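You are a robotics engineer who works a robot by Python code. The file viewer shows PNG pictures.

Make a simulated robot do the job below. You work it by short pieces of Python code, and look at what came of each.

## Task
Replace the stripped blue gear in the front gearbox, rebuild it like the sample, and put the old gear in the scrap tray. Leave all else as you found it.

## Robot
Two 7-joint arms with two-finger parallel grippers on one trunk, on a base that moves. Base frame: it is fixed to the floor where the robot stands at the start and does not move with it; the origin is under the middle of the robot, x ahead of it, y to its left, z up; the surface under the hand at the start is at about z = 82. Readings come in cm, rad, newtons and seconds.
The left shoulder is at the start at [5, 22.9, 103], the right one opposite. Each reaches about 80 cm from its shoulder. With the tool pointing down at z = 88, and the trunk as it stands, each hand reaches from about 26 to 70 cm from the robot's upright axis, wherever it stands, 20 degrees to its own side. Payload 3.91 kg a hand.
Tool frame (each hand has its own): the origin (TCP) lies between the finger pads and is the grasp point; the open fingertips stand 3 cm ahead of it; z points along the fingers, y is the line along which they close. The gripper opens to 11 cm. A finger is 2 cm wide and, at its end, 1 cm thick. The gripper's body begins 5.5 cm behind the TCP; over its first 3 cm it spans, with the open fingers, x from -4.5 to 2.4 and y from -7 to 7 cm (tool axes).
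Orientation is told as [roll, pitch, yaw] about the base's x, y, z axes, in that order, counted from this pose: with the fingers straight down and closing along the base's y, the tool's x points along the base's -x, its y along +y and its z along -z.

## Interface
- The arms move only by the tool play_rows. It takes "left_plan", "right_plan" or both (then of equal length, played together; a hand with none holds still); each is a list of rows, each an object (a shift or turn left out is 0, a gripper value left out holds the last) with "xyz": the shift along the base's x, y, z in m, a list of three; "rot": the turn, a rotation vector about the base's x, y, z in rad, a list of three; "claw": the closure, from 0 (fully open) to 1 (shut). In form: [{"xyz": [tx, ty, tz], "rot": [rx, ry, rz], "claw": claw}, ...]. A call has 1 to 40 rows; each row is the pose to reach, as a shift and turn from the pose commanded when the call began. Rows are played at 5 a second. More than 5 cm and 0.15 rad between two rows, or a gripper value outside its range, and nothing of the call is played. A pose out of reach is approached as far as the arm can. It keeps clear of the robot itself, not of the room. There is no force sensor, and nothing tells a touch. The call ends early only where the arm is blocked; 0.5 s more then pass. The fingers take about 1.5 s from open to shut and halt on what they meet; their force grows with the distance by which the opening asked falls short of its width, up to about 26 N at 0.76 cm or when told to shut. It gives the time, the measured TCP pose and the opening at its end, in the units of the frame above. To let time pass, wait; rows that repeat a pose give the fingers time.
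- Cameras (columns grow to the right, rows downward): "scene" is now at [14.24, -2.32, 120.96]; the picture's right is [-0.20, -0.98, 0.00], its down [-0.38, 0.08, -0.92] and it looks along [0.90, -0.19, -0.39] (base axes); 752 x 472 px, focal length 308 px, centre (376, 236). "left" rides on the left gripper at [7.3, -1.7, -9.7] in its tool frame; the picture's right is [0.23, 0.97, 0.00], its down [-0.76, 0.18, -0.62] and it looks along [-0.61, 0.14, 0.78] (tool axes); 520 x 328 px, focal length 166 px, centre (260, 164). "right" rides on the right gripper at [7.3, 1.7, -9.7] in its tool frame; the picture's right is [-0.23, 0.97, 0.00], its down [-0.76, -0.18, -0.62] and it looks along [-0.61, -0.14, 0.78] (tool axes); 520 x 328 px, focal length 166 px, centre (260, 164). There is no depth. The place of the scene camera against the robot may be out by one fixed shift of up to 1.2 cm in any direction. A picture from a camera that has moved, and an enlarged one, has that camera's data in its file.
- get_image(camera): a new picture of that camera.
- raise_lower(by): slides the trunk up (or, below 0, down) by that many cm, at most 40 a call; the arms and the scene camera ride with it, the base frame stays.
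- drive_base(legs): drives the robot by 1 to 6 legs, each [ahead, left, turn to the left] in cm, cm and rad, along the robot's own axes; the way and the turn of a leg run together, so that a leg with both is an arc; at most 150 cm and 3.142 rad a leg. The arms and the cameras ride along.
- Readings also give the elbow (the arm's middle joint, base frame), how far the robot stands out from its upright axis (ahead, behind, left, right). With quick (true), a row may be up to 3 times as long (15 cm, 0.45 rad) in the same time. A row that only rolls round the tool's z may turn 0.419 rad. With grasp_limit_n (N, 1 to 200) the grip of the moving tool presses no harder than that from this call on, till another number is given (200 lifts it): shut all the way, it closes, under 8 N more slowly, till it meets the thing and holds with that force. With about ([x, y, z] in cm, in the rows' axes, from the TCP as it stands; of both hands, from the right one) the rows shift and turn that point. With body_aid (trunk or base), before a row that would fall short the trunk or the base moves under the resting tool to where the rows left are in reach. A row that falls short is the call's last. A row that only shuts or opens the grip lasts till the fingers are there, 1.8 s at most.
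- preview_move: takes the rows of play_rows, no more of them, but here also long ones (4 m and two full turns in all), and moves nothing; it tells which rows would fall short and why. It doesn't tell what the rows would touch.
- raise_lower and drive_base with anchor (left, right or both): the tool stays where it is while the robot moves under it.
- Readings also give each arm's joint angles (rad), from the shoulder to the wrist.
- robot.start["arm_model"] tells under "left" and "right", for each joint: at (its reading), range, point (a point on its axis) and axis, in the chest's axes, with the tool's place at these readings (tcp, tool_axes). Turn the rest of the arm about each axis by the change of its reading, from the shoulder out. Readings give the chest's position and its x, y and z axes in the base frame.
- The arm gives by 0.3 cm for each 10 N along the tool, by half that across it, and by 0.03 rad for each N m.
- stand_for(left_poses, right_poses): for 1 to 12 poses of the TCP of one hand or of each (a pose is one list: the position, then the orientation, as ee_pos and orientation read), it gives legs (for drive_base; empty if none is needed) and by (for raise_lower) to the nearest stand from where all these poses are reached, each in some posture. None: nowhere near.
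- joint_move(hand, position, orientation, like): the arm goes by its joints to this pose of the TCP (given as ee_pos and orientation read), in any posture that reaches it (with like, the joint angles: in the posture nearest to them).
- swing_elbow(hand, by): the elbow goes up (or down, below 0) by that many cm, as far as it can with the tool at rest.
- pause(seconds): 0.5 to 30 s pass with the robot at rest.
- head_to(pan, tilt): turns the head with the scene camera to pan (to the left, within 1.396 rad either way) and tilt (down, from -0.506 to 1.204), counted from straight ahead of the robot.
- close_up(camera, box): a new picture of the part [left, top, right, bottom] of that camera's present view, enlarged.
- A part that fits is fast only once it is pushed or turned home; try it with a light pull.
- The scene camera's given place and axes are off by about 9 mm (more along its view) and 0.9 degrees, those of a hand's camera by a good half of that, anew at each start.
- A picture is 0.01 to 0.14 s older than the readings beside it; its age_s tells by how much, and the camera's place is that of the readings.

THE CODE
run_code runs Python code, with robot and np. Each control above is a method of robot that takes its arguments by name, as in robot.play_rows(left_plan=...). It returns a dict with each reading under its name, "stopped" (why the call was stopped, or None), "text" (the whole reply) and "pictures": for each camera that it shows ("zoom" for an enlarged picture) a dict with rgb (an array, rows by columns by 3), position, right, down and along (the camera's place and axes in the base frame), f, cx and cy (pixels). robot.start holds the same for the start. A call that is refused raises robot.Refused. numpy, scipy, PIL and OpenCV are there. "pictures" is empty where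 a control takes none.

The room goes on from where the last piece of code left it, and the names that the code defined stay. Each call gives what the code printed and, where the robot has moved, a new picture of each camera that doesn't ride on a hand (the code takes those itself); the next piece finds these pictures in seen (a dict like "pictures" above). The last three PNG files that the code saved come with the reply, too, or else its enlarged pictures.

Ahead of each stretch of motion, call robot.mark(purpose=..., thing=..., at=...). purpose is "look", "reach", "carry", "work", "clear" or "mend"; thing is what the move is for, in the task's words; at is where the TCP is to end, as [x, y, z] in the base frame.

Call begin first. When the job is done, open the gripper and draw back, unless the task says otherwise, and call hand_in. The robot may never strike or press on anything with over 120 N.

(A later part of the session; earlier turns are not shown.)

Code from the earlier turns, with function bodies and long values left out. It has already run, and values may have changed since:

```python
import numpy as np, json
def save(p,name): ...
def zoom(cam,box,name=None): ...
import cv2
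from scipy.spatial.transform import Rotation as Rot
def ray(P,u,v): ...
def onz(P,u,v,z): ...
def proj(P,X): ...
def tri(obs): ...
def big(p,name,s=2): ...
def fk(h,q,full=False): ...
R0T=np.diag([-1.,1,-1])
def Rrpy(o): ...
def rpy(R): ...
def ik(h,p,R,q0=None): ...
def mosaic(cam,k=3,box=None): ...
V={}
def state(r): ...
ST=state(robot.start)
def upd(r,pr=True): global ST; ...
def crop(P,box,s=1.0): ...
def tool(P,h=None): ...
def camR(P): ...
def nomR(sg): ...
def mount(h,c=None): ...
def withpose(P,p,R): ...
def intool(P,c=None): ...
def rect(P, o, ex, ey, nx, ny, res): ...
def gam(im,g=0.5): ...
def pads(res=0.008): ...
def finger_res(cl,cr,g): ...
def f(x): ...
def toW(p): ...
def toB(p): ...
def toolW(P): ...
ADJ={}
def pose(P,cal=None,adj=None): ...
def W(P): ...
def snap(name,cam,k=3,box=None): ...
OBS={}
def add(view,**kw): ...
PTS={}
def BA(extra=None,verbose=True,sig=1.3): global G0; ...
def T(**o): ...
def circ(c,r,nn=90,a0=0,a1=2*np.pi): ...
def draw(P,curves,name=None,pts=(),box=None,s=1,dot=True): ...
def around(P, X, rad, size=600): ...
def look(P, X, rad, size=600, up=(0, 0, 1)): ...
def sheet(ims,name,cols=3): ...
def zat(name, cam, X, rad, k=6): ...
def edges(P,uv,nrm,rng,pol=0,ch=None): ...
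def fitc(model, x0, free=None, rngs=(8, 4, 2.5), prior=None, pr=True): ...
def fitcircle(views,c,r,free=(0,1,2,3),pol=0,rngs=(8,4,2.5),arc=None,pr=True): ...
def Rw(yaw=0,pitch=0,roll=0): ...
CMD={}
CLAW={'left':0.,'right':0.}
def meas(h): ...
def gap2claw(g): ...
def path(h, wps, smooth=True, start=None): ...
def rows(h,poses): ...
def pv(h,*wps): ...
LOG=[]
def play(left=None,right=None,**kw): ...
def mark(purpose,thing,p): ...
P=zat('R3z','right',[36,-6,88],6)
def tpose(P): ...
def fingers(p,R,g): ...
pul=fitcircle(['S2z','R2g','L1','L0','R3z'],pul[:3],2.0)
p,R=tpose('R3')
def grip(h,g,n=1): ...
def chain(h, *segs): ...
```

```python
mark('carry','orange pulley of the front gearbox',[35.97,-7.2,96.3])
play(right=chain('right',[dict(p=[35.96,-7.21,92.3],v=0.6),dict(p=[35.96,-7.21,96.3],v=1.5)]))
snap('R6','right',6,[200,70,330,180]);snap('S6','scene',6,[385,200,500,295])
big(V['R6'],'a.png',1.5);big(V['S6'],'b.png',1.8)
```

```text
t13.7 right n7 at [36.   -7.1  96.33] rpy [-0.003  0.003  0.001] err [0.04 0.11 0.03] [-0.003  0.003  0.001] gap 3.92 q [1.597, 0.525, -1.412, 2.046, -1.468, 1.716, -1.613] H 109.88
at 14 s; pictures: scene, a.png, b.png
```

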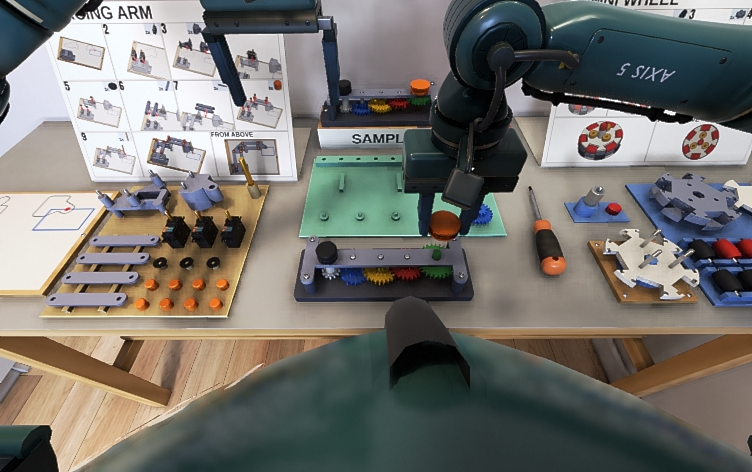

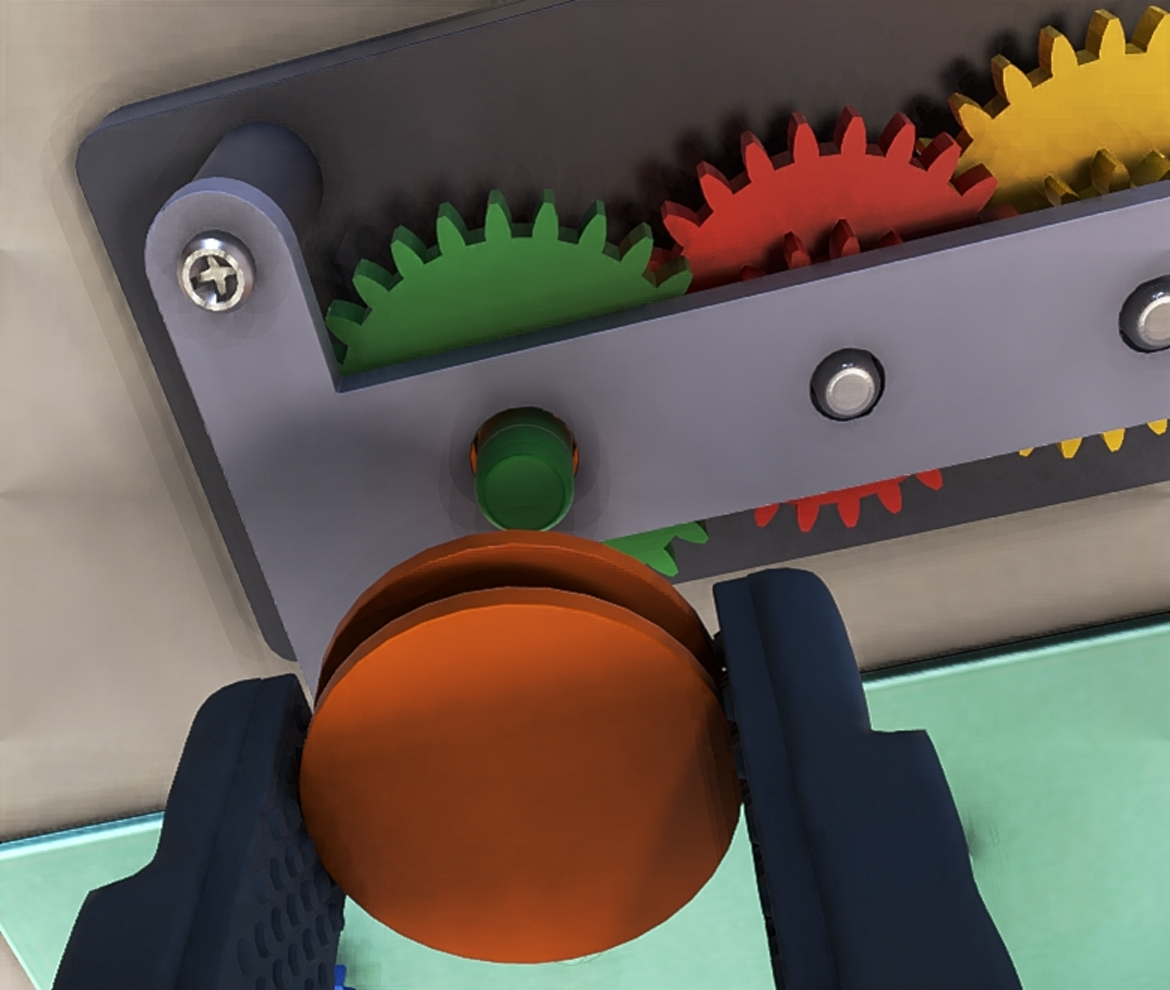

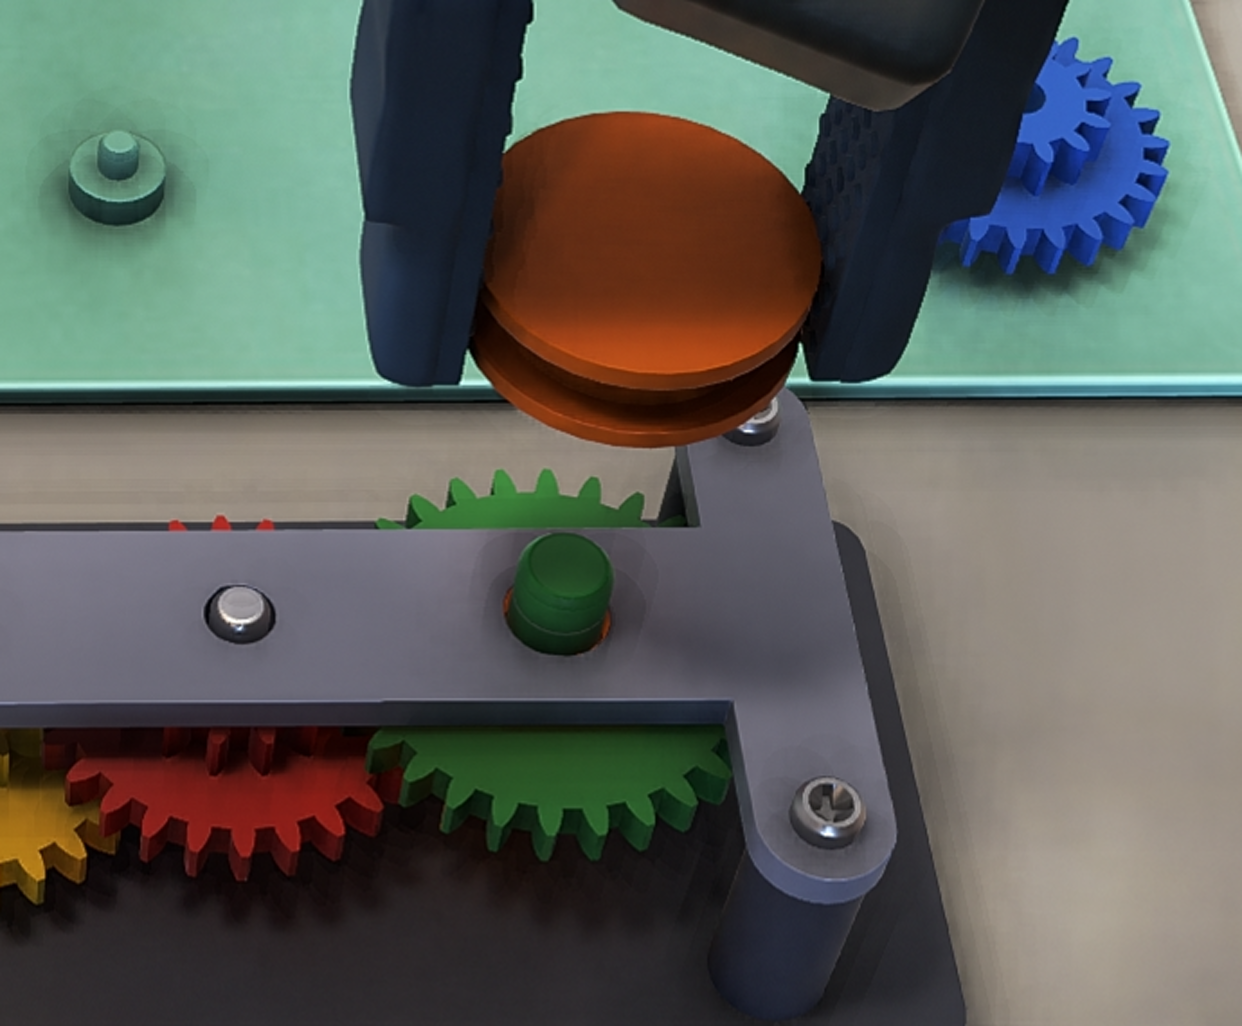

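```python
def UP(P):
    # camera in an upright hand frame (x away from camera side, y, z up; origin TCP)
    if isinstance(P,str): P=V[P]
    p,R=mount(P['cam']);return withpose(P,R0T@p,R0T@R)
Q=UP('R6')
a=fitcircle([UP('R5')],[0,0,-1.55],2.0,free=(0,1,2),rngs=(12,6,3))
b=fitcircle([UP('R5')],[a[0],a[1],-3.0],2.0,free=(2,),rngs=(10,4,3),arc=(np.pi,0.7))
draw(UP('R5'),[circ(a[:3],2),circ(b[:3],2)],'a.png',s=1.3)
# peg geometry
for v,k in ((-9.246,'p4'),):
    t=fitcircle(['S2z','R2z','R3f','L2'],[47.78,v,82.98],0.8,rngs=(5,3,2))
    bt=fitcircle(['S2z','R2z','R3f'],[t[0],t[1],82.45],t[3],free=(2,),rngs=(5,3,2),arc=(np.pi,1.0))
sheet([draw(look(W(k),t[:3],2),[circ(t[:3],t[3],40),circ(bt[:3],bt[3],40),circ(PTS['p4'],0.25,30)]) for k in ('S2z','R3f','L2')],'b.png')
Q=W('S2z');print([onz(Q,*p,82.95) for p in [(336,171),(359,171),(326,269),(352,269),(671,168),(694,168),(676,266),(701,266)]])
hubg=fitcircle(['R6','S6'],[35.97,-7.19,88.35],0.42,rngs=(5,3))
```

```text
[-0.022 -0.002 -1.557  2.   ] n 75 med 0.34
[-0.022 -0.002 -2.91   2.   ] n 60 med 0.25
[47.722 -9.232 83.097  0.772] n 282 med 0.29
[47.722 -9.232 82.588  0.772] n 120 med 0.4
[array([59.442,  8.576, 82.95 ]), array([59.43 ,  7.799, 82.95 ]), array([54.648,  8.565, 82.95 ]), array([54.637,  7.729, 82.95 ]), array([59.433, -2.718, 82.95 ]), array([59.421, -3.492, 82.95 ]), array([54.64, -2.67, 82.95]), array([54.629, -3.47 , 82.95 ])]
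[36.277 -7.31  87.773  0.528] n 140 med 0.32
at 14 s; pictures: a.png, b.png
```

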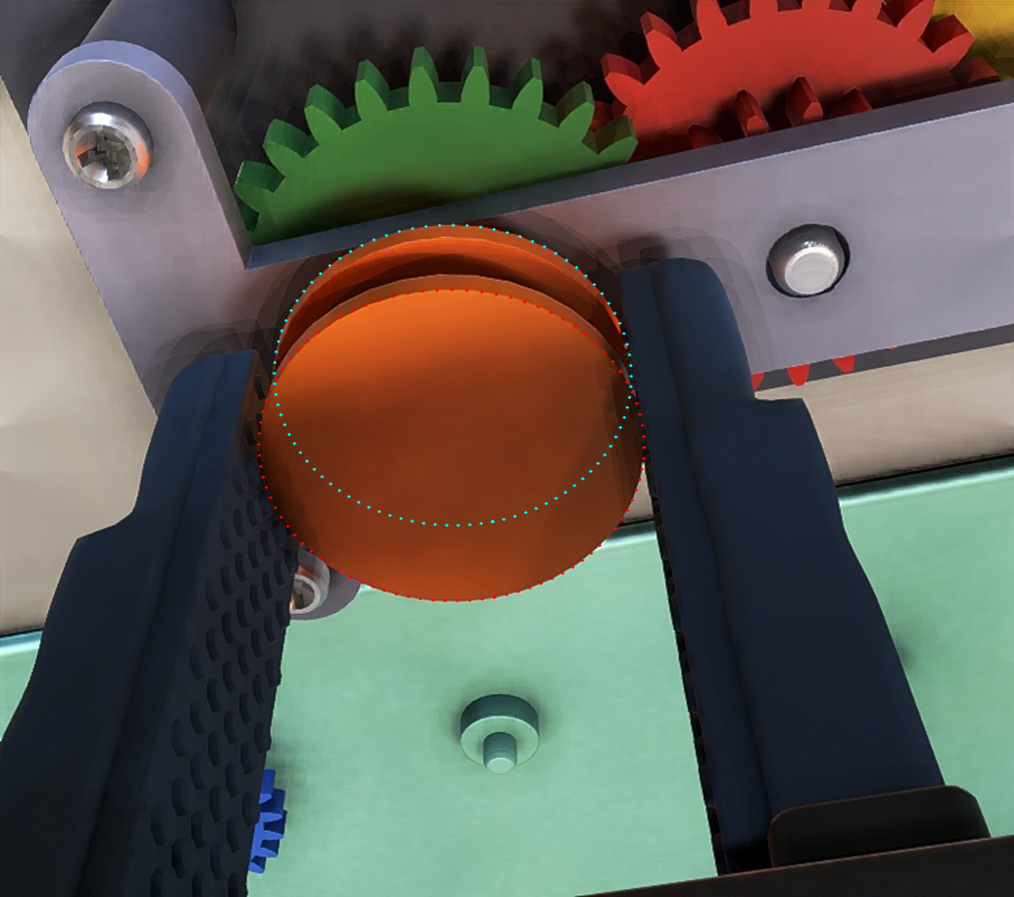

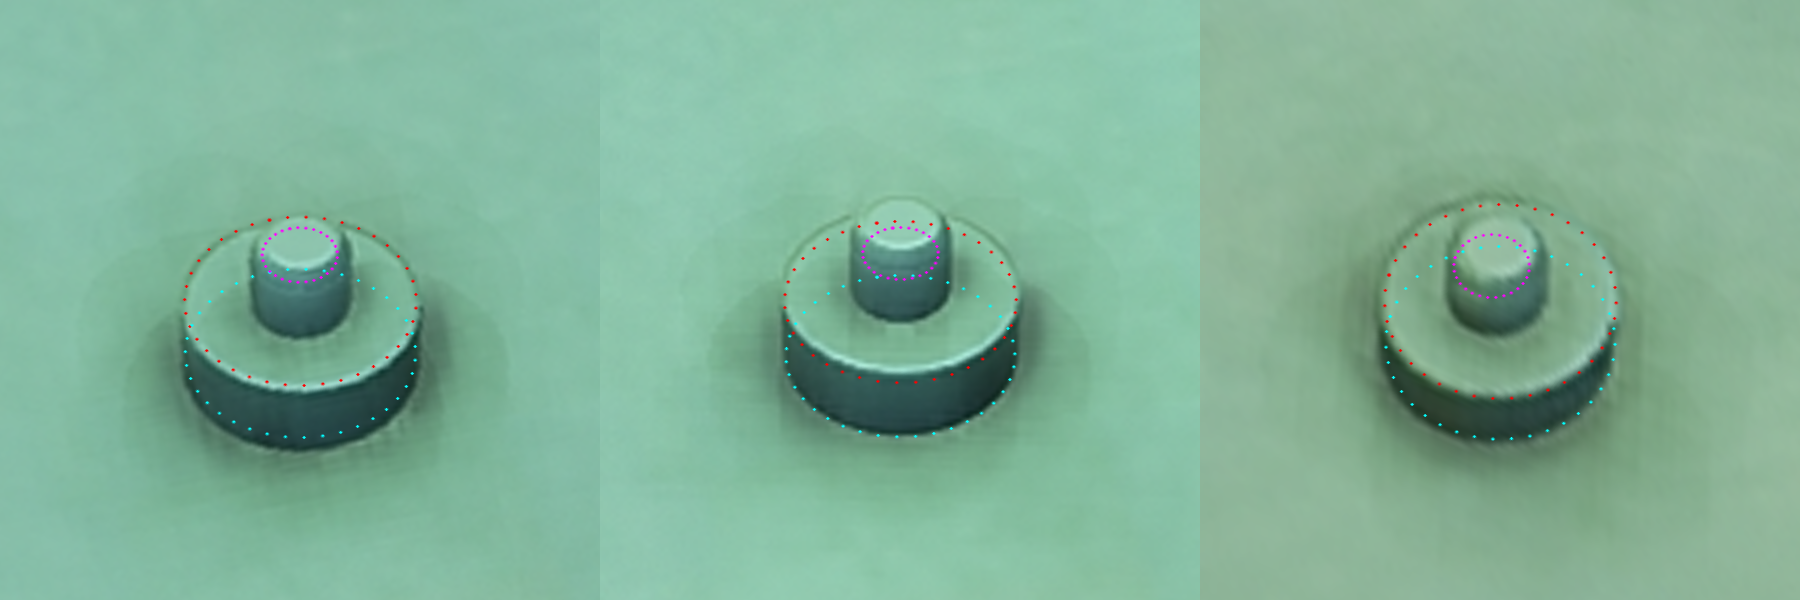

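```python
PUL_AT=np.array([57.6,-17.3])
mark('carry','orange pulley of the front gearbox',[*PUL_AT,85.6])
pr_=chain('right',[dict(p=[55,-16.2,91],v=3.5),dict(p=[*PUL_AT,88.5],v=2.2),dict(p=[*PUL_AT,86.4],v=1.2),dict(p=[*PUL_AT,85.6],v=0.5)])
pl_=chain('left',[dict(p=[38,25,113],gap=6.0,v=1.6)])
play(left=pl_,right=pr_)
snap('R7','right',3);snap('L3','left',3)
P=zat('S7','scene',[*PUL_AT,83],5)
save(V['R7'],'a.png');save(V['L3'],'b.png');save(P,'c.png')
```

```text
t17.2 left n14 at [ 37.93  25.02 113.  ] rpy [-0.004 -0.002 -0.002] err [-0.07  0.02  0.  ] [-0.004 -0.002 -0.002] gap 6.03 q [2.197, 0.963, -1.616, 1.859, -1.077, 1.904, -2.169] H 109.92
t17.2 right n14 at [ 57.52 -17.33  85.57] rpy [-0.001 -0.001 -0.002] err [-0.08 -0.03 -0.03] [-0.001 -0.001 -0.002] gap 3.92 q [1.44, 0.466, -1.515, 1.166, -1.681, 1.52, -2.442] H 109.92
at 17 s; pictures: scene, a.png, b.png, c.png
```

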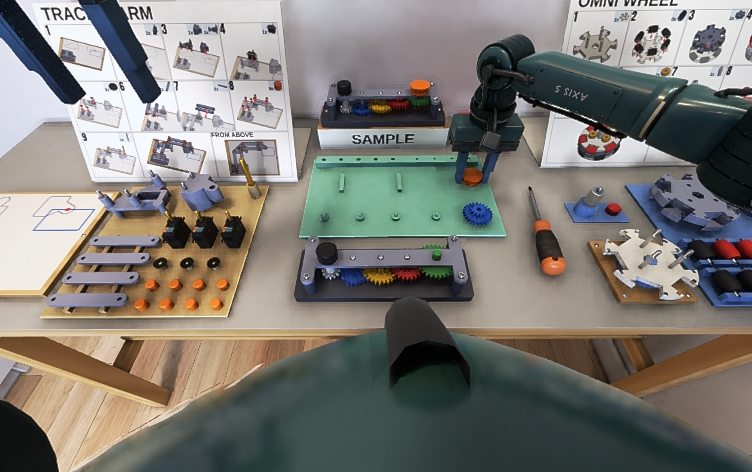

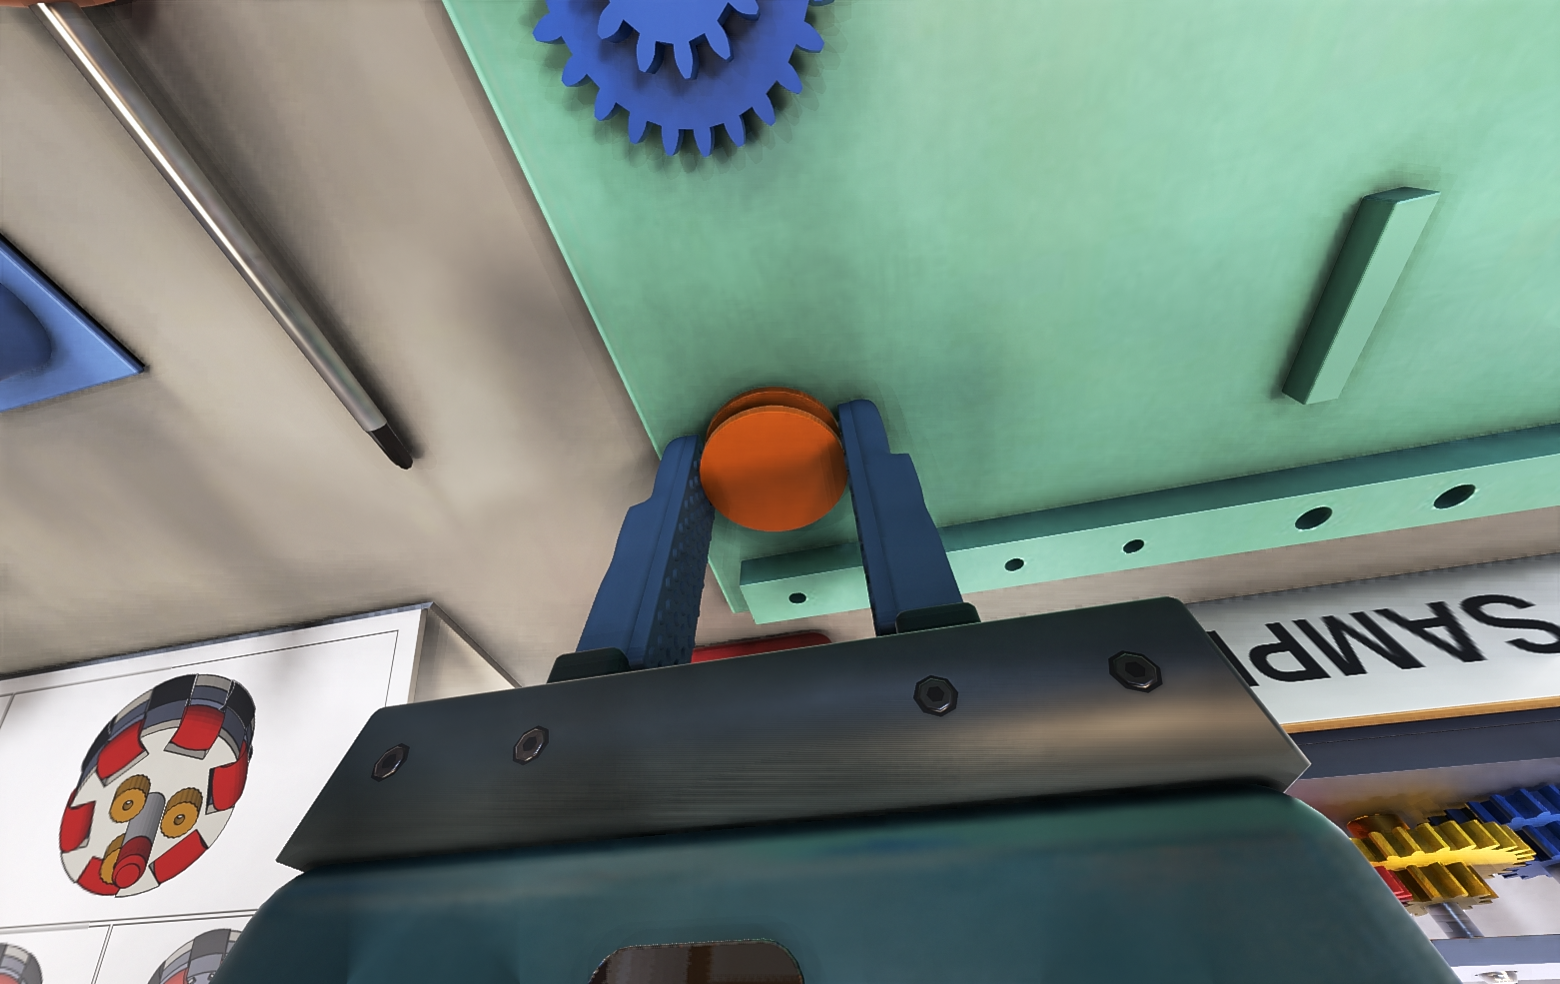

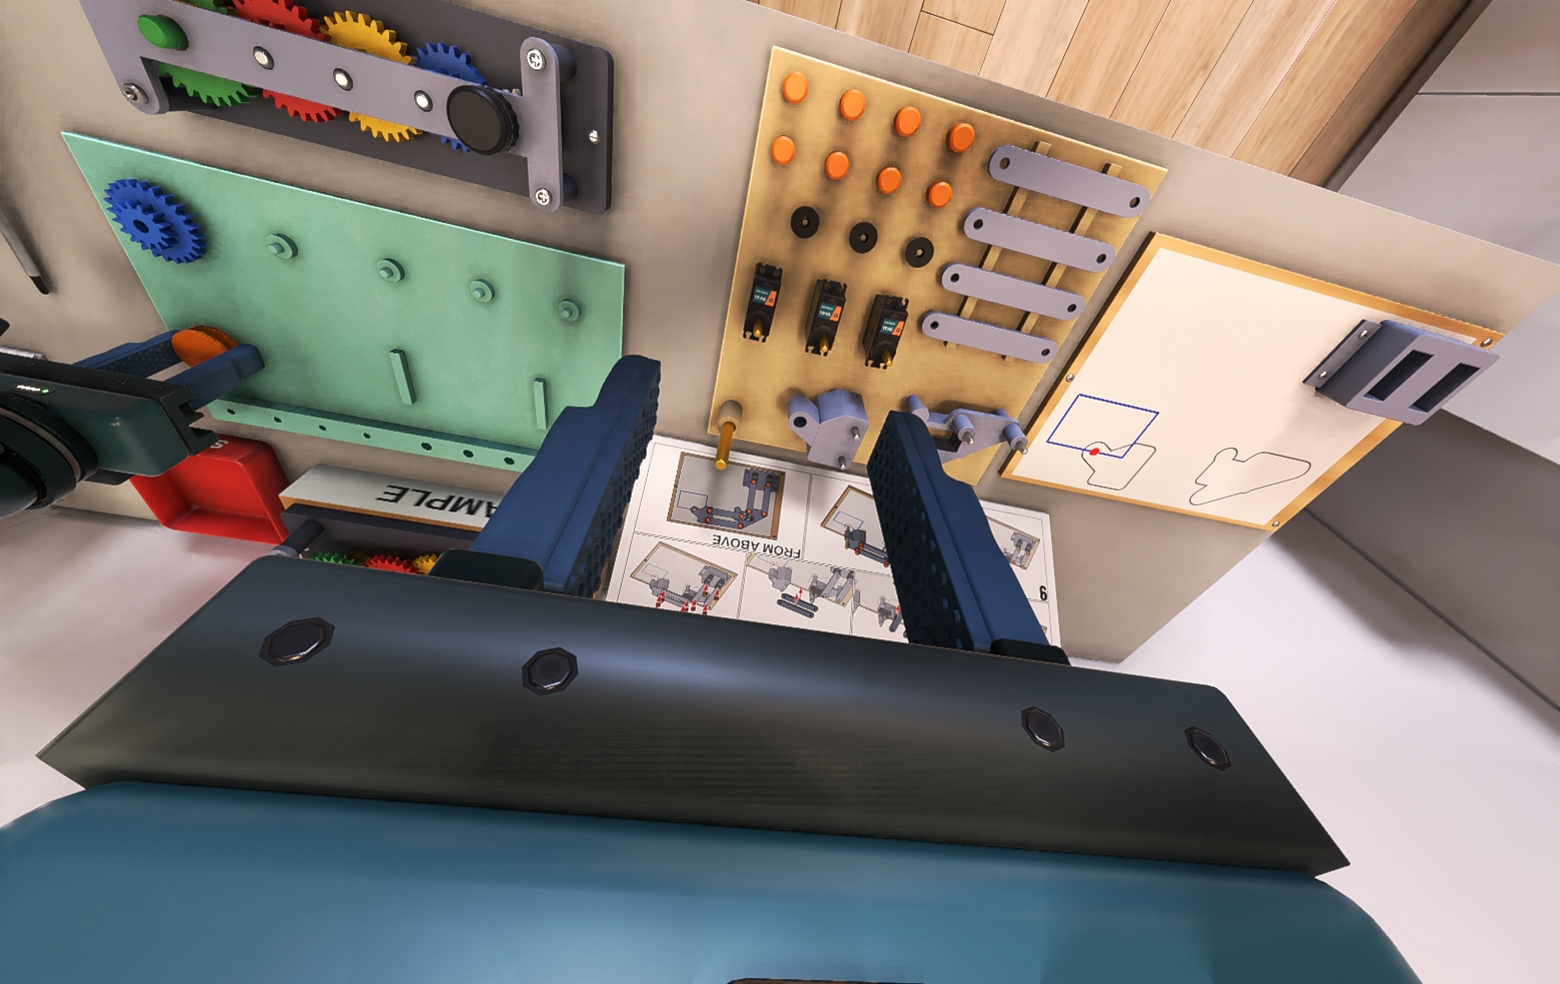

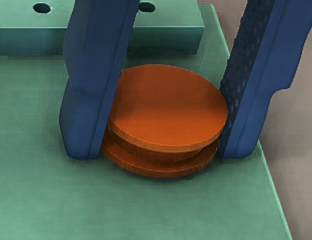

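```python
snap('R7t','right',6,[95,110,180,165]);big(V['R7t'],'a.png',2.5)
snap('R7r','right',6,[240,135,520,215]);snap('L3z','left',6,[20,0,220,165])
FEAT={}
for k in ('h1','h2','h3','h4'): FEAT[k]=dict(r=0.28,pol=1,arc=None)
for k in ('H1','H2','H3','H4','H5'): FEAT[k]=dict(r=0.44,pol=1,arc=None)
FP={k:np.array([63.18,v,83.62]) for k,v in zip(('h1','h2','h3','h4','H1','H2','H3','H4','H5'),(-7.08,-10.68,-14.3,-17.88,12.36,8.75,5.15,1.54,-2.06))}
for k,v in (('or',-2.98),('oy',0.83),('ob',4.82)): FEAT[k]=dict(r=0.475,pol=1,arc=None);FP[k]=np.array([35.97,v,87.15])
for k,v in (('q1',10.76),('q2',4.37),('q3',-2.04),('q4',-9.24)): FEAT[k]=dict(r=0.79,pol=1,arc=(np.pi,1.25));FP[k]=np.array([47.74,v,82.53])
FEAT['ngh']=dict(r=0.37,pol=1,arc=None);FP['ngh']=np.array([47.75,-16.46,84.6])
def meas_circle(P,c,r,pol=1,arc=None,free_r=False,rng0=0.17):
    d=np.linalg.norm(c-P['position']);ppc=P['f']/((c-P['position'])@P['along'])
    rg=max(2.5,rng0*ppc);x=fitcircle([P],c,r,free=(0,1,3) if free_r else (0,1),pol=pol,arc=arc,rngs=(rg,max(2,rg/2),2),pr=False)
    if arc is None: cv=circ(x[:3],x[3],60)
    else:
        dd=c-P['position'];a=np.arctan2(dd[1],dd[0])+arc[0];cv=circ(x[:3],x[3],60,a-arc[1],a+arc[1])
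    uv=proj(P,cv);tn=np.gradient(uv,axis=0);tn/=np.linalg.norm(tn,axis=1,keepdims=True);nr=np.stack([tn[:,1],-tn[:,0]],1)
    if np.sum((uv-uv.mean(0))*nr)<0: nr=-nr
    e,ok=edges(P,uv,nr,3,pol);q=np.mean(ok&(np.linalg.norm(e-uv,axis=1)<1.0))
    return x,q,cv
def autoobs(view,names=None,qmin=0.7,ims=None):
    P=W(view);H,Wd=P['rgb'].shape[:2];got=[]
    for k in names or FEAT:
        c=FP[k];F=FEAT[k]
        if (c-P['position'])@P['along']<3: continue
        uv=proj(P,circ(c,F['r'],12))
        if uv.min()<3 or uv[:,0].max()>Wd-4 or uv[:,1].max()>H-4: continue
        try: x,q,cv=meas_circle(P,c,F['r'],F['pol'],F['arc'],free_r=F['arc'] is None)
        except Exception as ex: continue
        if q>=qmin and np.linalg.norm(x[:2]-c[:2])<0.3 and abs(x[3]-F['r'])<0.05:
            OBS.setdefault('c'+k,{})[view]=proj(P,x[:3]);got.append(f"{k}:{(x[:2]-c[:2]).round(2)} r{x[3]:.3f} q{q:.1f}")
            if ims is not None:
                im=draw(look(P,c,1.0,150),[cv[::2]]);cv2.putText(im,view+' '+k,(2,12),0,0.45,(255,255,0),1);ims.append(im)
    return got
ims=[]
for v in ('L0','L1','L2','L3z','R1','R2','R3','R7r','S2z','S1'): print(v,autoobs(v,ims=ims))
sheet(ims,'b.png',12)
```

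```text
L0 ['h4:[-0.27  0.07] r0.275 q0.9', 'or:[0.08 0.04] r0.477 q0.8', 'oy:[0.09 0.05] r0.474 q0.7', 'ob:[0.09 0.08] r0.471 q0.7', 'q2:[0.09 0.04] r0.790 q1.0', 'q3:[0.08 0.05] r0.790 q1.0', 'q4:[0.06 0.04] r0.790 q1.0']
L1 ['h3:[0.24 0.07] r0.231 q1.0', 'or:[0.11 0.04] r0.486 q0.8', 'oy:[0.11 0.04] r0.488 q0.8', 'ob:[0.11 0.07] r0.486 q0.8', 'q1:[0.15 0.08] r0.790 q1.0', 'q2:[0.14 0.06] r0.790 q1.0', 'q3:[0.13 0.06] r0.790 q1.0', 'q4:[0.11 0.05] r0.790 q1.0']
L2 ['h2:[ 0.02 -0.06] r0.256 q1.0', 'h3:[ 0.01 -0.04] r0.259 q1.0', 'h4:[ 0.01 -0.08] r0.259 q1.0', 'H1:[ 0.04 -0.05] r0.402 q1.0', 'H2:[ 0.03 -0.04] r0.403 q1.0', 'H3:[ 0.04 -0.05] r0.417 q1.0', 'H4:[ 0.03 -0.05] r0.409 q1.0', 'q2:[ 0.01 -0.01] r0.790 q1.0', 'q3:[ 0.03 -0.01] r0.790 q1.0', 'q4:[ 0.02 -0.01] r0.790 q1.0', 'ngh:[ 0.01 -0.04] r0.402 q1.0']
L3z ['h1:[-0.07  0.02] r0.276 q1.0', 'h2:[-0.08  0.02] r0.276 q1.0', 'h3:[-0.09  0.04] r0.274 q1.0', 'h4:[-0.1   0.02] r0.271 q1.0', 'H3:[-0.03 -0.01] r0.439 q1.0', 'H4:[-0.04 -0.  ] r0.431 q1.0', 'H5:[-0.06  0.01] r0.436 q1.0', 'or:[-0.06 -0.02] r0.472 q1.0', 'oy:[-0.05 -0.03] r0.473 q1.0', 'ob:[-0.04 -0.02] r0.471 q1.0', 'q2:[-0.05  0.06] r0.790 q1.0', 'q3:[-0.06  0.08] r0.790 q1.0', 'q4:[-0.08  0.09] r0.790 q1.0', 'ngh:[-0.08  0.07] r0.409 q1.0']
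R1 ['oy:[0.11 0.14] r0.458 q0.7', 'ob:[0.12 0.18] r0.468 q0.7', 'q1:[0.14 0.12] r0.790 q1.0', 'q3:[-0.17 -0.24] r0.790 q0.9', 'ngh:[0.14 0.12] r0.353 q1.0']
R2 ['h1:[0.06 0.04] r0.233 q1.0', 'h3:[0.04 0.05] r0.233 q1.0', 'H1:[0.13 0.07] r0.402 q1.0', 'H2:[0.1  0.08] r0.391 q1.0', 'or:[0.03 0.02] r0.474 q1.0', 'oy:[0.04 0.02] r0.477 q1.0', 'ob:[0.04 0.05] r0.476 q1.0', 'q1:[0.07 0.03] r0.790 q1.0', 'q2:[0.06 0.01] r0.790 q1.0', 'q3:[0.04 0.02] r0.790 q1.0', 'q4:[0.01 0.02] r0.790 q1.0', 'ngh:[0.02 0.03] r0.380 q1.0']
R3 ['or:[ 0.06 -0.03] r0.480 q1.0', 'oy:[ 0.06 -0.01] r0.478 q1.0', 'ob:[0.05 0.02] r0.476 q0.8', 'q1:[0.09 0.04] r0.790 q1.0', 'q2:[0.08 0.01] r0.790 q1.0', 'q4:[ 0.07 -0.01] r0.790 q1.0']
R7r ['h1:[-0.01 -0.01] r0.298 q1.0', 'h2:[-0.02 -0.03] r0.297 q1.0', 'h4:[-0.04 -0.05] r0.295 q1.0', 'H4:[0.02 0.  ] r0.455 q0.9', 'H5:[ 0.   -0.01] r0.458 q1.0']
S2z ['h1:[-0.    0.01] r0.281 q1.0', 'h2:[-0.01  0.  ] r0.281 q1.0', 'h3:[-0.01  0.02] r0.282 q1.0', 'h4:[-0.02 -0.02] r0.280 q1.0', 'H1:[0.03 0.  ] r0.443 q1.0', 'H2:[0.03 0.01] r0.442 q1.0', 'H3:[0.02 0.  ] r0.445 q1.0', 'H4:[0.01 0.01] r0.444 q1.0', 'H5:[0.01 0.  ] r0.445 q1.0', 'or:[-0.02 -0.02] r0.474 q0.9', 'oy:[-0.01 -0.02] r0.473 q0.9', 'ob:[-0.01 -0.  ] r0.474 q0.9', 'q1:[-0.04  0.02] r0.790 q1.0', 'q2:[-0.05  0.01] r0.790 q1.0', 'q3:[-0.05  0.02] r0.790 q1.0', 'q4:[-0.07  0.02] r0.790 q1.0', 'ngh:[-0.02  0.01] r0.412 q1.0']
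S1 ['h1:[0.25 0.04] r0.248 q1.0', 'h2:[0.24 0.03] r0.241 q1.0', 'h3:[0.24 0.04] r0.242 q1.0', 'h4:[ 0.22 -0.01] r0.250 q1.0', 'H3:[0.26 0.07] r0.408 q1.0', 'H4:[0.27 0.07] r0.401 q1.0', 'H5:[0.24 0.05] r0.401 q1.0', 'q1:[0.16 0.05] r0.790 q1.0', 'q2:[0.13 0.02] r0.790 q1.0', 'q3:[0.13 0.01] r0.790 q1.0', 'q4:[ 0.11 -0.01] r0.790 q1.0', 'ngh:[0.18 0.02] r0.391 q1.0']
at 17 s; pictures: a.png, b.png
```

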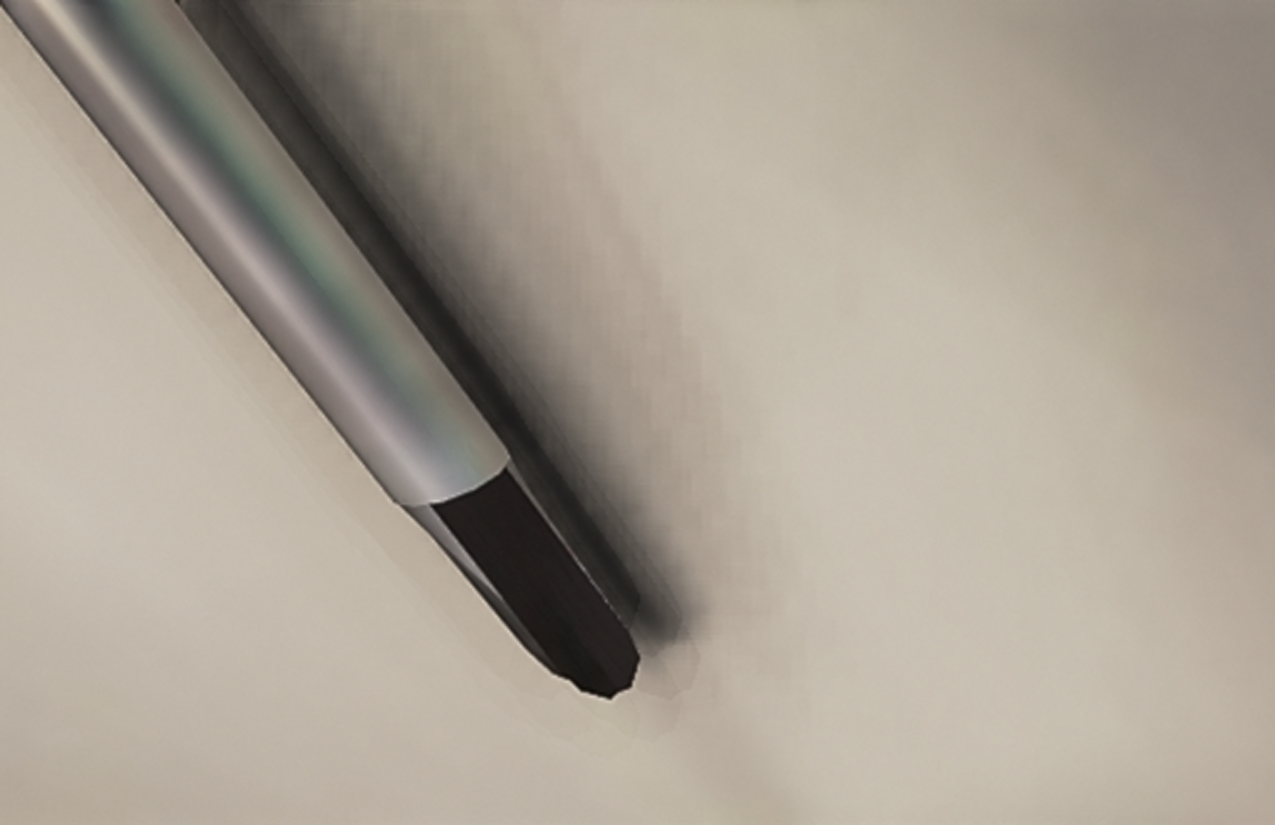

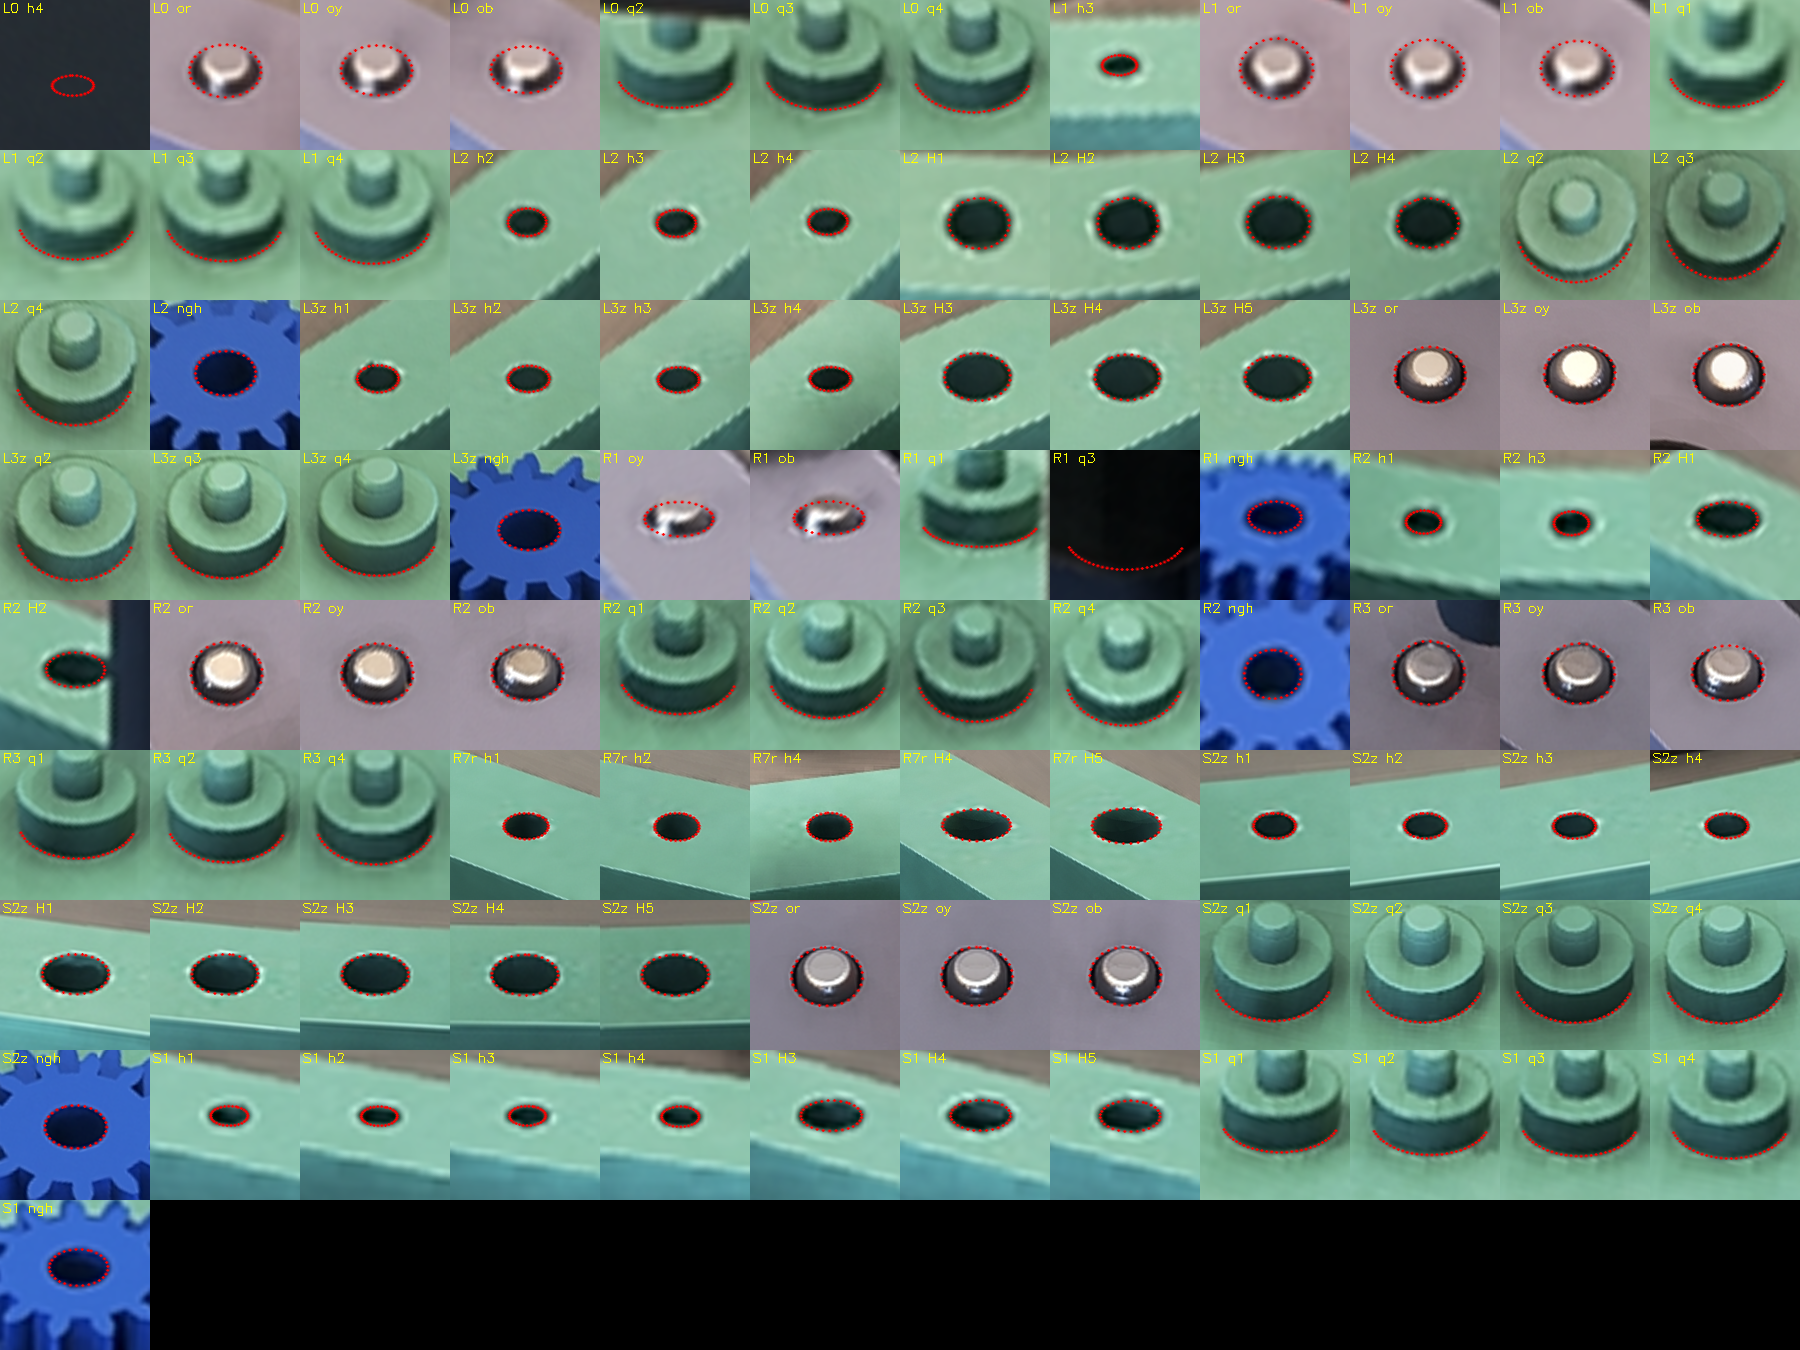

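```python
del OBS['ch4']['L0'];del OBS['cq3']['R1']
for k in ('p1','p2','p3','p4','h1','h2','h3','h4','H1','H2','H3','H4','H5','ng','pr','py','pb','mFR','mFL'): OBS.pop(k,None)
add('L3',FL=(536,59),BL=(543,197),BR=(131,93),tip=(46,292));add('R7',tip=(409,467))
_autoobs=autoobs
def contrast(P,c,r,arc):
    d=c-P['position'];a=np.arctan2(d[1],d[0])+np.pi;v=[]
    for rr in (r*0.82,r*1.25):
        uv=proj(P,circ(c,rr,24,a-1.2,a+1.2) if arc else circ(c,rr,24)).round().astype(int);H,Wd=P['rgb'].shape[:2]
        v.append(np.median(P['rgb'][uv[:,1].clip(0,H-1),uv[:,0].clip(0,Wd-1)].mean(1)))
    return v[1]-v[0]
def autoobs(view,names=None,qmin=0.75,ims=None):
    got=_autoobs(view,names,qmin,ims);P=W(view);keep=[]
    for g in got:
        k=g.split(':')[0];c=onz(P,*OBS['c'+k][view],FP[k][2])
        if contrast(P,c,FEAT[k]['r'],FEAT[k]['arc'])*FEAT[k]['pol']<8: del OBS['c'+k][view]
        else: keep.append(g)
    return keep
def level(X):
    out=[]
    for grp in (['ch1','ch2','ch3','ch4','cH1','cH2','cH3','cH4','cH5'],['cq1','cq2','cq3','cq4'],['cor','coy','cob'],['FR','FL','BR','BL']):
        z=np.array([X[k][2] for k in grp if k in X]);out+=list((z-z.mean())/(0.015 if grp[0]!='FR' else 0.04))
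    return np.array(out)
_=BA(level,sig=0.8)
for k in FP:
    if 'c'+k in PTS: FP[k]=PTS['c'+k].copy()
```

```text
FR [ 32.725 -10.182  87.546] 6 [0.8 0.9 1.1 0.3 0.6 0.5]
BR [ 39.102 -10.225  87.615] 6 [0.2 1.2 0.7 1.8 0.3 0.1]
BL [39.164 11.003 87.589] 6 [0.6 0.6 0.8 2.2 1.3 0.2]
bsR [ 35.859 -12.013  83.605] 3 [0.2 0.1 0.3]
tip [ 55.691 -28.45   82.445] 7 [0.6 1.1 0.4 1.1 1.4 1.1 1.2]
dh [ 36.909 -25.478  85.167] 4 [0.8 1.  0.5 0.6]
FL [32.711 11.005 87.567] 6 [0.4 0.5 0.4 1.3 0.5 0.9]
ch4 [ 63.103 -17.879  83.696] 5 [0.4 0.1 0.3 0.2 0.1]
cor [35.934 -3.021 87.247] 6 [0.3 0.5 0.1 0.2 0.5 0.5]
coy [35.941  0.778 87.247] 7 [0.2 0.4 0.1 0.4 0.2 0.4 0.5]
cob [35.946  4.779 87.242] 7 [0.2 0.3 0.2 0.5 0.2 0.5 0.5]
cq2 [47.738  4.363 82.54 ] 8 [0.1 0.4 0.3 0.  0.2 0.3 0.3 0.1]
cq3 [47.734 -2.04  82.539] 7 [0.2 0.5 0.1 0.  0.  0.3 0. ]
cq4 [47.717 -9.241 82.54 ] 8 [0.3 0.5 0.3 0.1 0.  0.4 0.4 0.1]
ch3 [ 63.107 -14.271  83.71 ] 6 [0.5 0.2 0.1 0.1 0.2 0. ]
cq1 [47.758 10.766 82.535] 6 [0.3 0.5 0.1 0.2 0.4 0.1]
ch2 [ 63.112 -10.674  83.702] 5 [0.3 0.1 0.1 0.1 0.1]
cH1 [63.158 12.329 83.705] 3 [0.1 0.1 0. ]
cH2 [63.145  8.731 83.711] 3 [0. 0. 0.]
cH3 [63.142  5.126 83.708] 4 [0.1 0.  0.1 0. ]
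cH4 [63.14   1.526 83.708] 5 [0.1 0.  0.1 0.2 0. ]
cngh [ 47.71  -16.452  84.664] 6 [0.3 0.3 0.6 0.1 0.2 0.1]
ch1 [63.121 -7.073 83.704] 5 [0.  0.1 0.1 0.1 0.1]
cH5 [63.13  -2.071 83.705] 4 [0.1 0.  0.  0.1]
L [-0.504  0.234  0.834 -0.003  0.005  0.002] [0.037 0.014 0.075 0.001 0.001 0.001]
R [ 0.496  0.401  0.416  0.005 -0.005  0.006] [0.043 0.016 0.076 0.001 0.001 0.001]
S [-0.699  0.372 -1.436  0.002 -0.009  0.007 -0.094  0.25   0.313]
G [ 0.42  -0.544  2.602  0.057  2.994 -0.932  2.293 -6.357  2.522  4.602] med err 0.24669417892022635
('left', 0.0) [ 0.05  -0.029 -0.004  0.     0.     0.   ]
('left', 1.4) [ 0.007 -0.014 -0.018 -0.     0.    -0.   ]
('left', 6.5) [-0.02   0.028  0.018 -0.     0.    -0.   ]
('left', 17.2) [ 0.032 -0.024  0.025 -0.001 -0.001  0.   ]
('right', 1.4) [-0.001 -0.032 -0.014 -0.     0.    -0.   ]
('right', 6.5) [-0.062  0.045  0.037  0.     0.     0.   ]
('right', 8.5) [-0.007 -0.021 -0.077 -0.001  0.    -0.   ]
('right', 17.2) [ 0.004  0.044  0.029  0.    -0.    -0.   ]
('scene', 1.4) [-0.001  0.006 -0.005  0.     0.     0.   ]
('scene', 6.5) [-0.003 -0.003  0.008 -0.    -0.    -0.   ]
at 17 s; pictures: none, as the robot has not moved
```

```python
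KN=np.array([35.95,8.38])
mark('clear','orange pulley of the front gearbox',[*PUL_AT,89])
play(right=chain('right',4.8))
mark('reach','black knob of the front gearbox',[*KN,90.55])
play(right=chain('right',[dict(p=[*PUL_AT,88.5],v=1.8),dict(p=[54,-13,93.5],v=3),dict(p=[37.5,6.5,95.2],gap=4.2,v=4),dict(p=[*KN,94.3],v=2),dict(p=[*KN,93.0],v=1.2)]))
snap('R8','right',3);P=zat('R8z','right',[*KN,88],5);print(autoobs('R8'))
kn=fitcircle(['R8z'],[*KN,89.15],1.47,free=(0,1),arc=(0,1.9))
p,R=tpose('R8');print(p,rpy(R))
save(V['R8'],'a.png');draw(P,fingers(p,R,4.2)+[circ(kn[:3],kn[3])],'b.png',s=1.5);
```

```text
t17.8 right n1 at [ 57.52 -17.35  85.57] rpy [-0.001 -0.001 -0.002] err [-0.08 -0.05 -0.03] [-0.001 -0.001 -0.002] gap 4.83 q [1.44, 0.468, -1.515, 1.166, -1.681, 1.522, -2.442] H 109.92
t21.3 right n15 at [35.93  8.38 92.91] rpy [-0.001 -0.003 -0.004] err [-0.02  0.   -0.09] [-0.001 -0.003 -0.004] gap 4.23 q [1.546, 0.021, -1.485, 1.667, -1.59, 1.66, -1.494] H 109.92
['or:[ 0.07 -0.02] r0.478 q0.8', 'oy:[ 0.07 -0.03] r0.479 q0.8', 'ob:[ 0.07 -0.03] r0.479 q0.8', 'q2:[ 0.08 -0.03] r0.790 q1.0', 'q4:[ 0.08 -0.02] r0.790 q1.0', 'ngh:[ 0.06 -0.02] r0.384 q1.0']
[36.005  8.342 89.15   1.47 ] n 59 med 0.52
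[35.963  8.396 92.971] [-0.002 -0.004 -0.004]
at 21 s; pictures: scene, a.png, b.png
```

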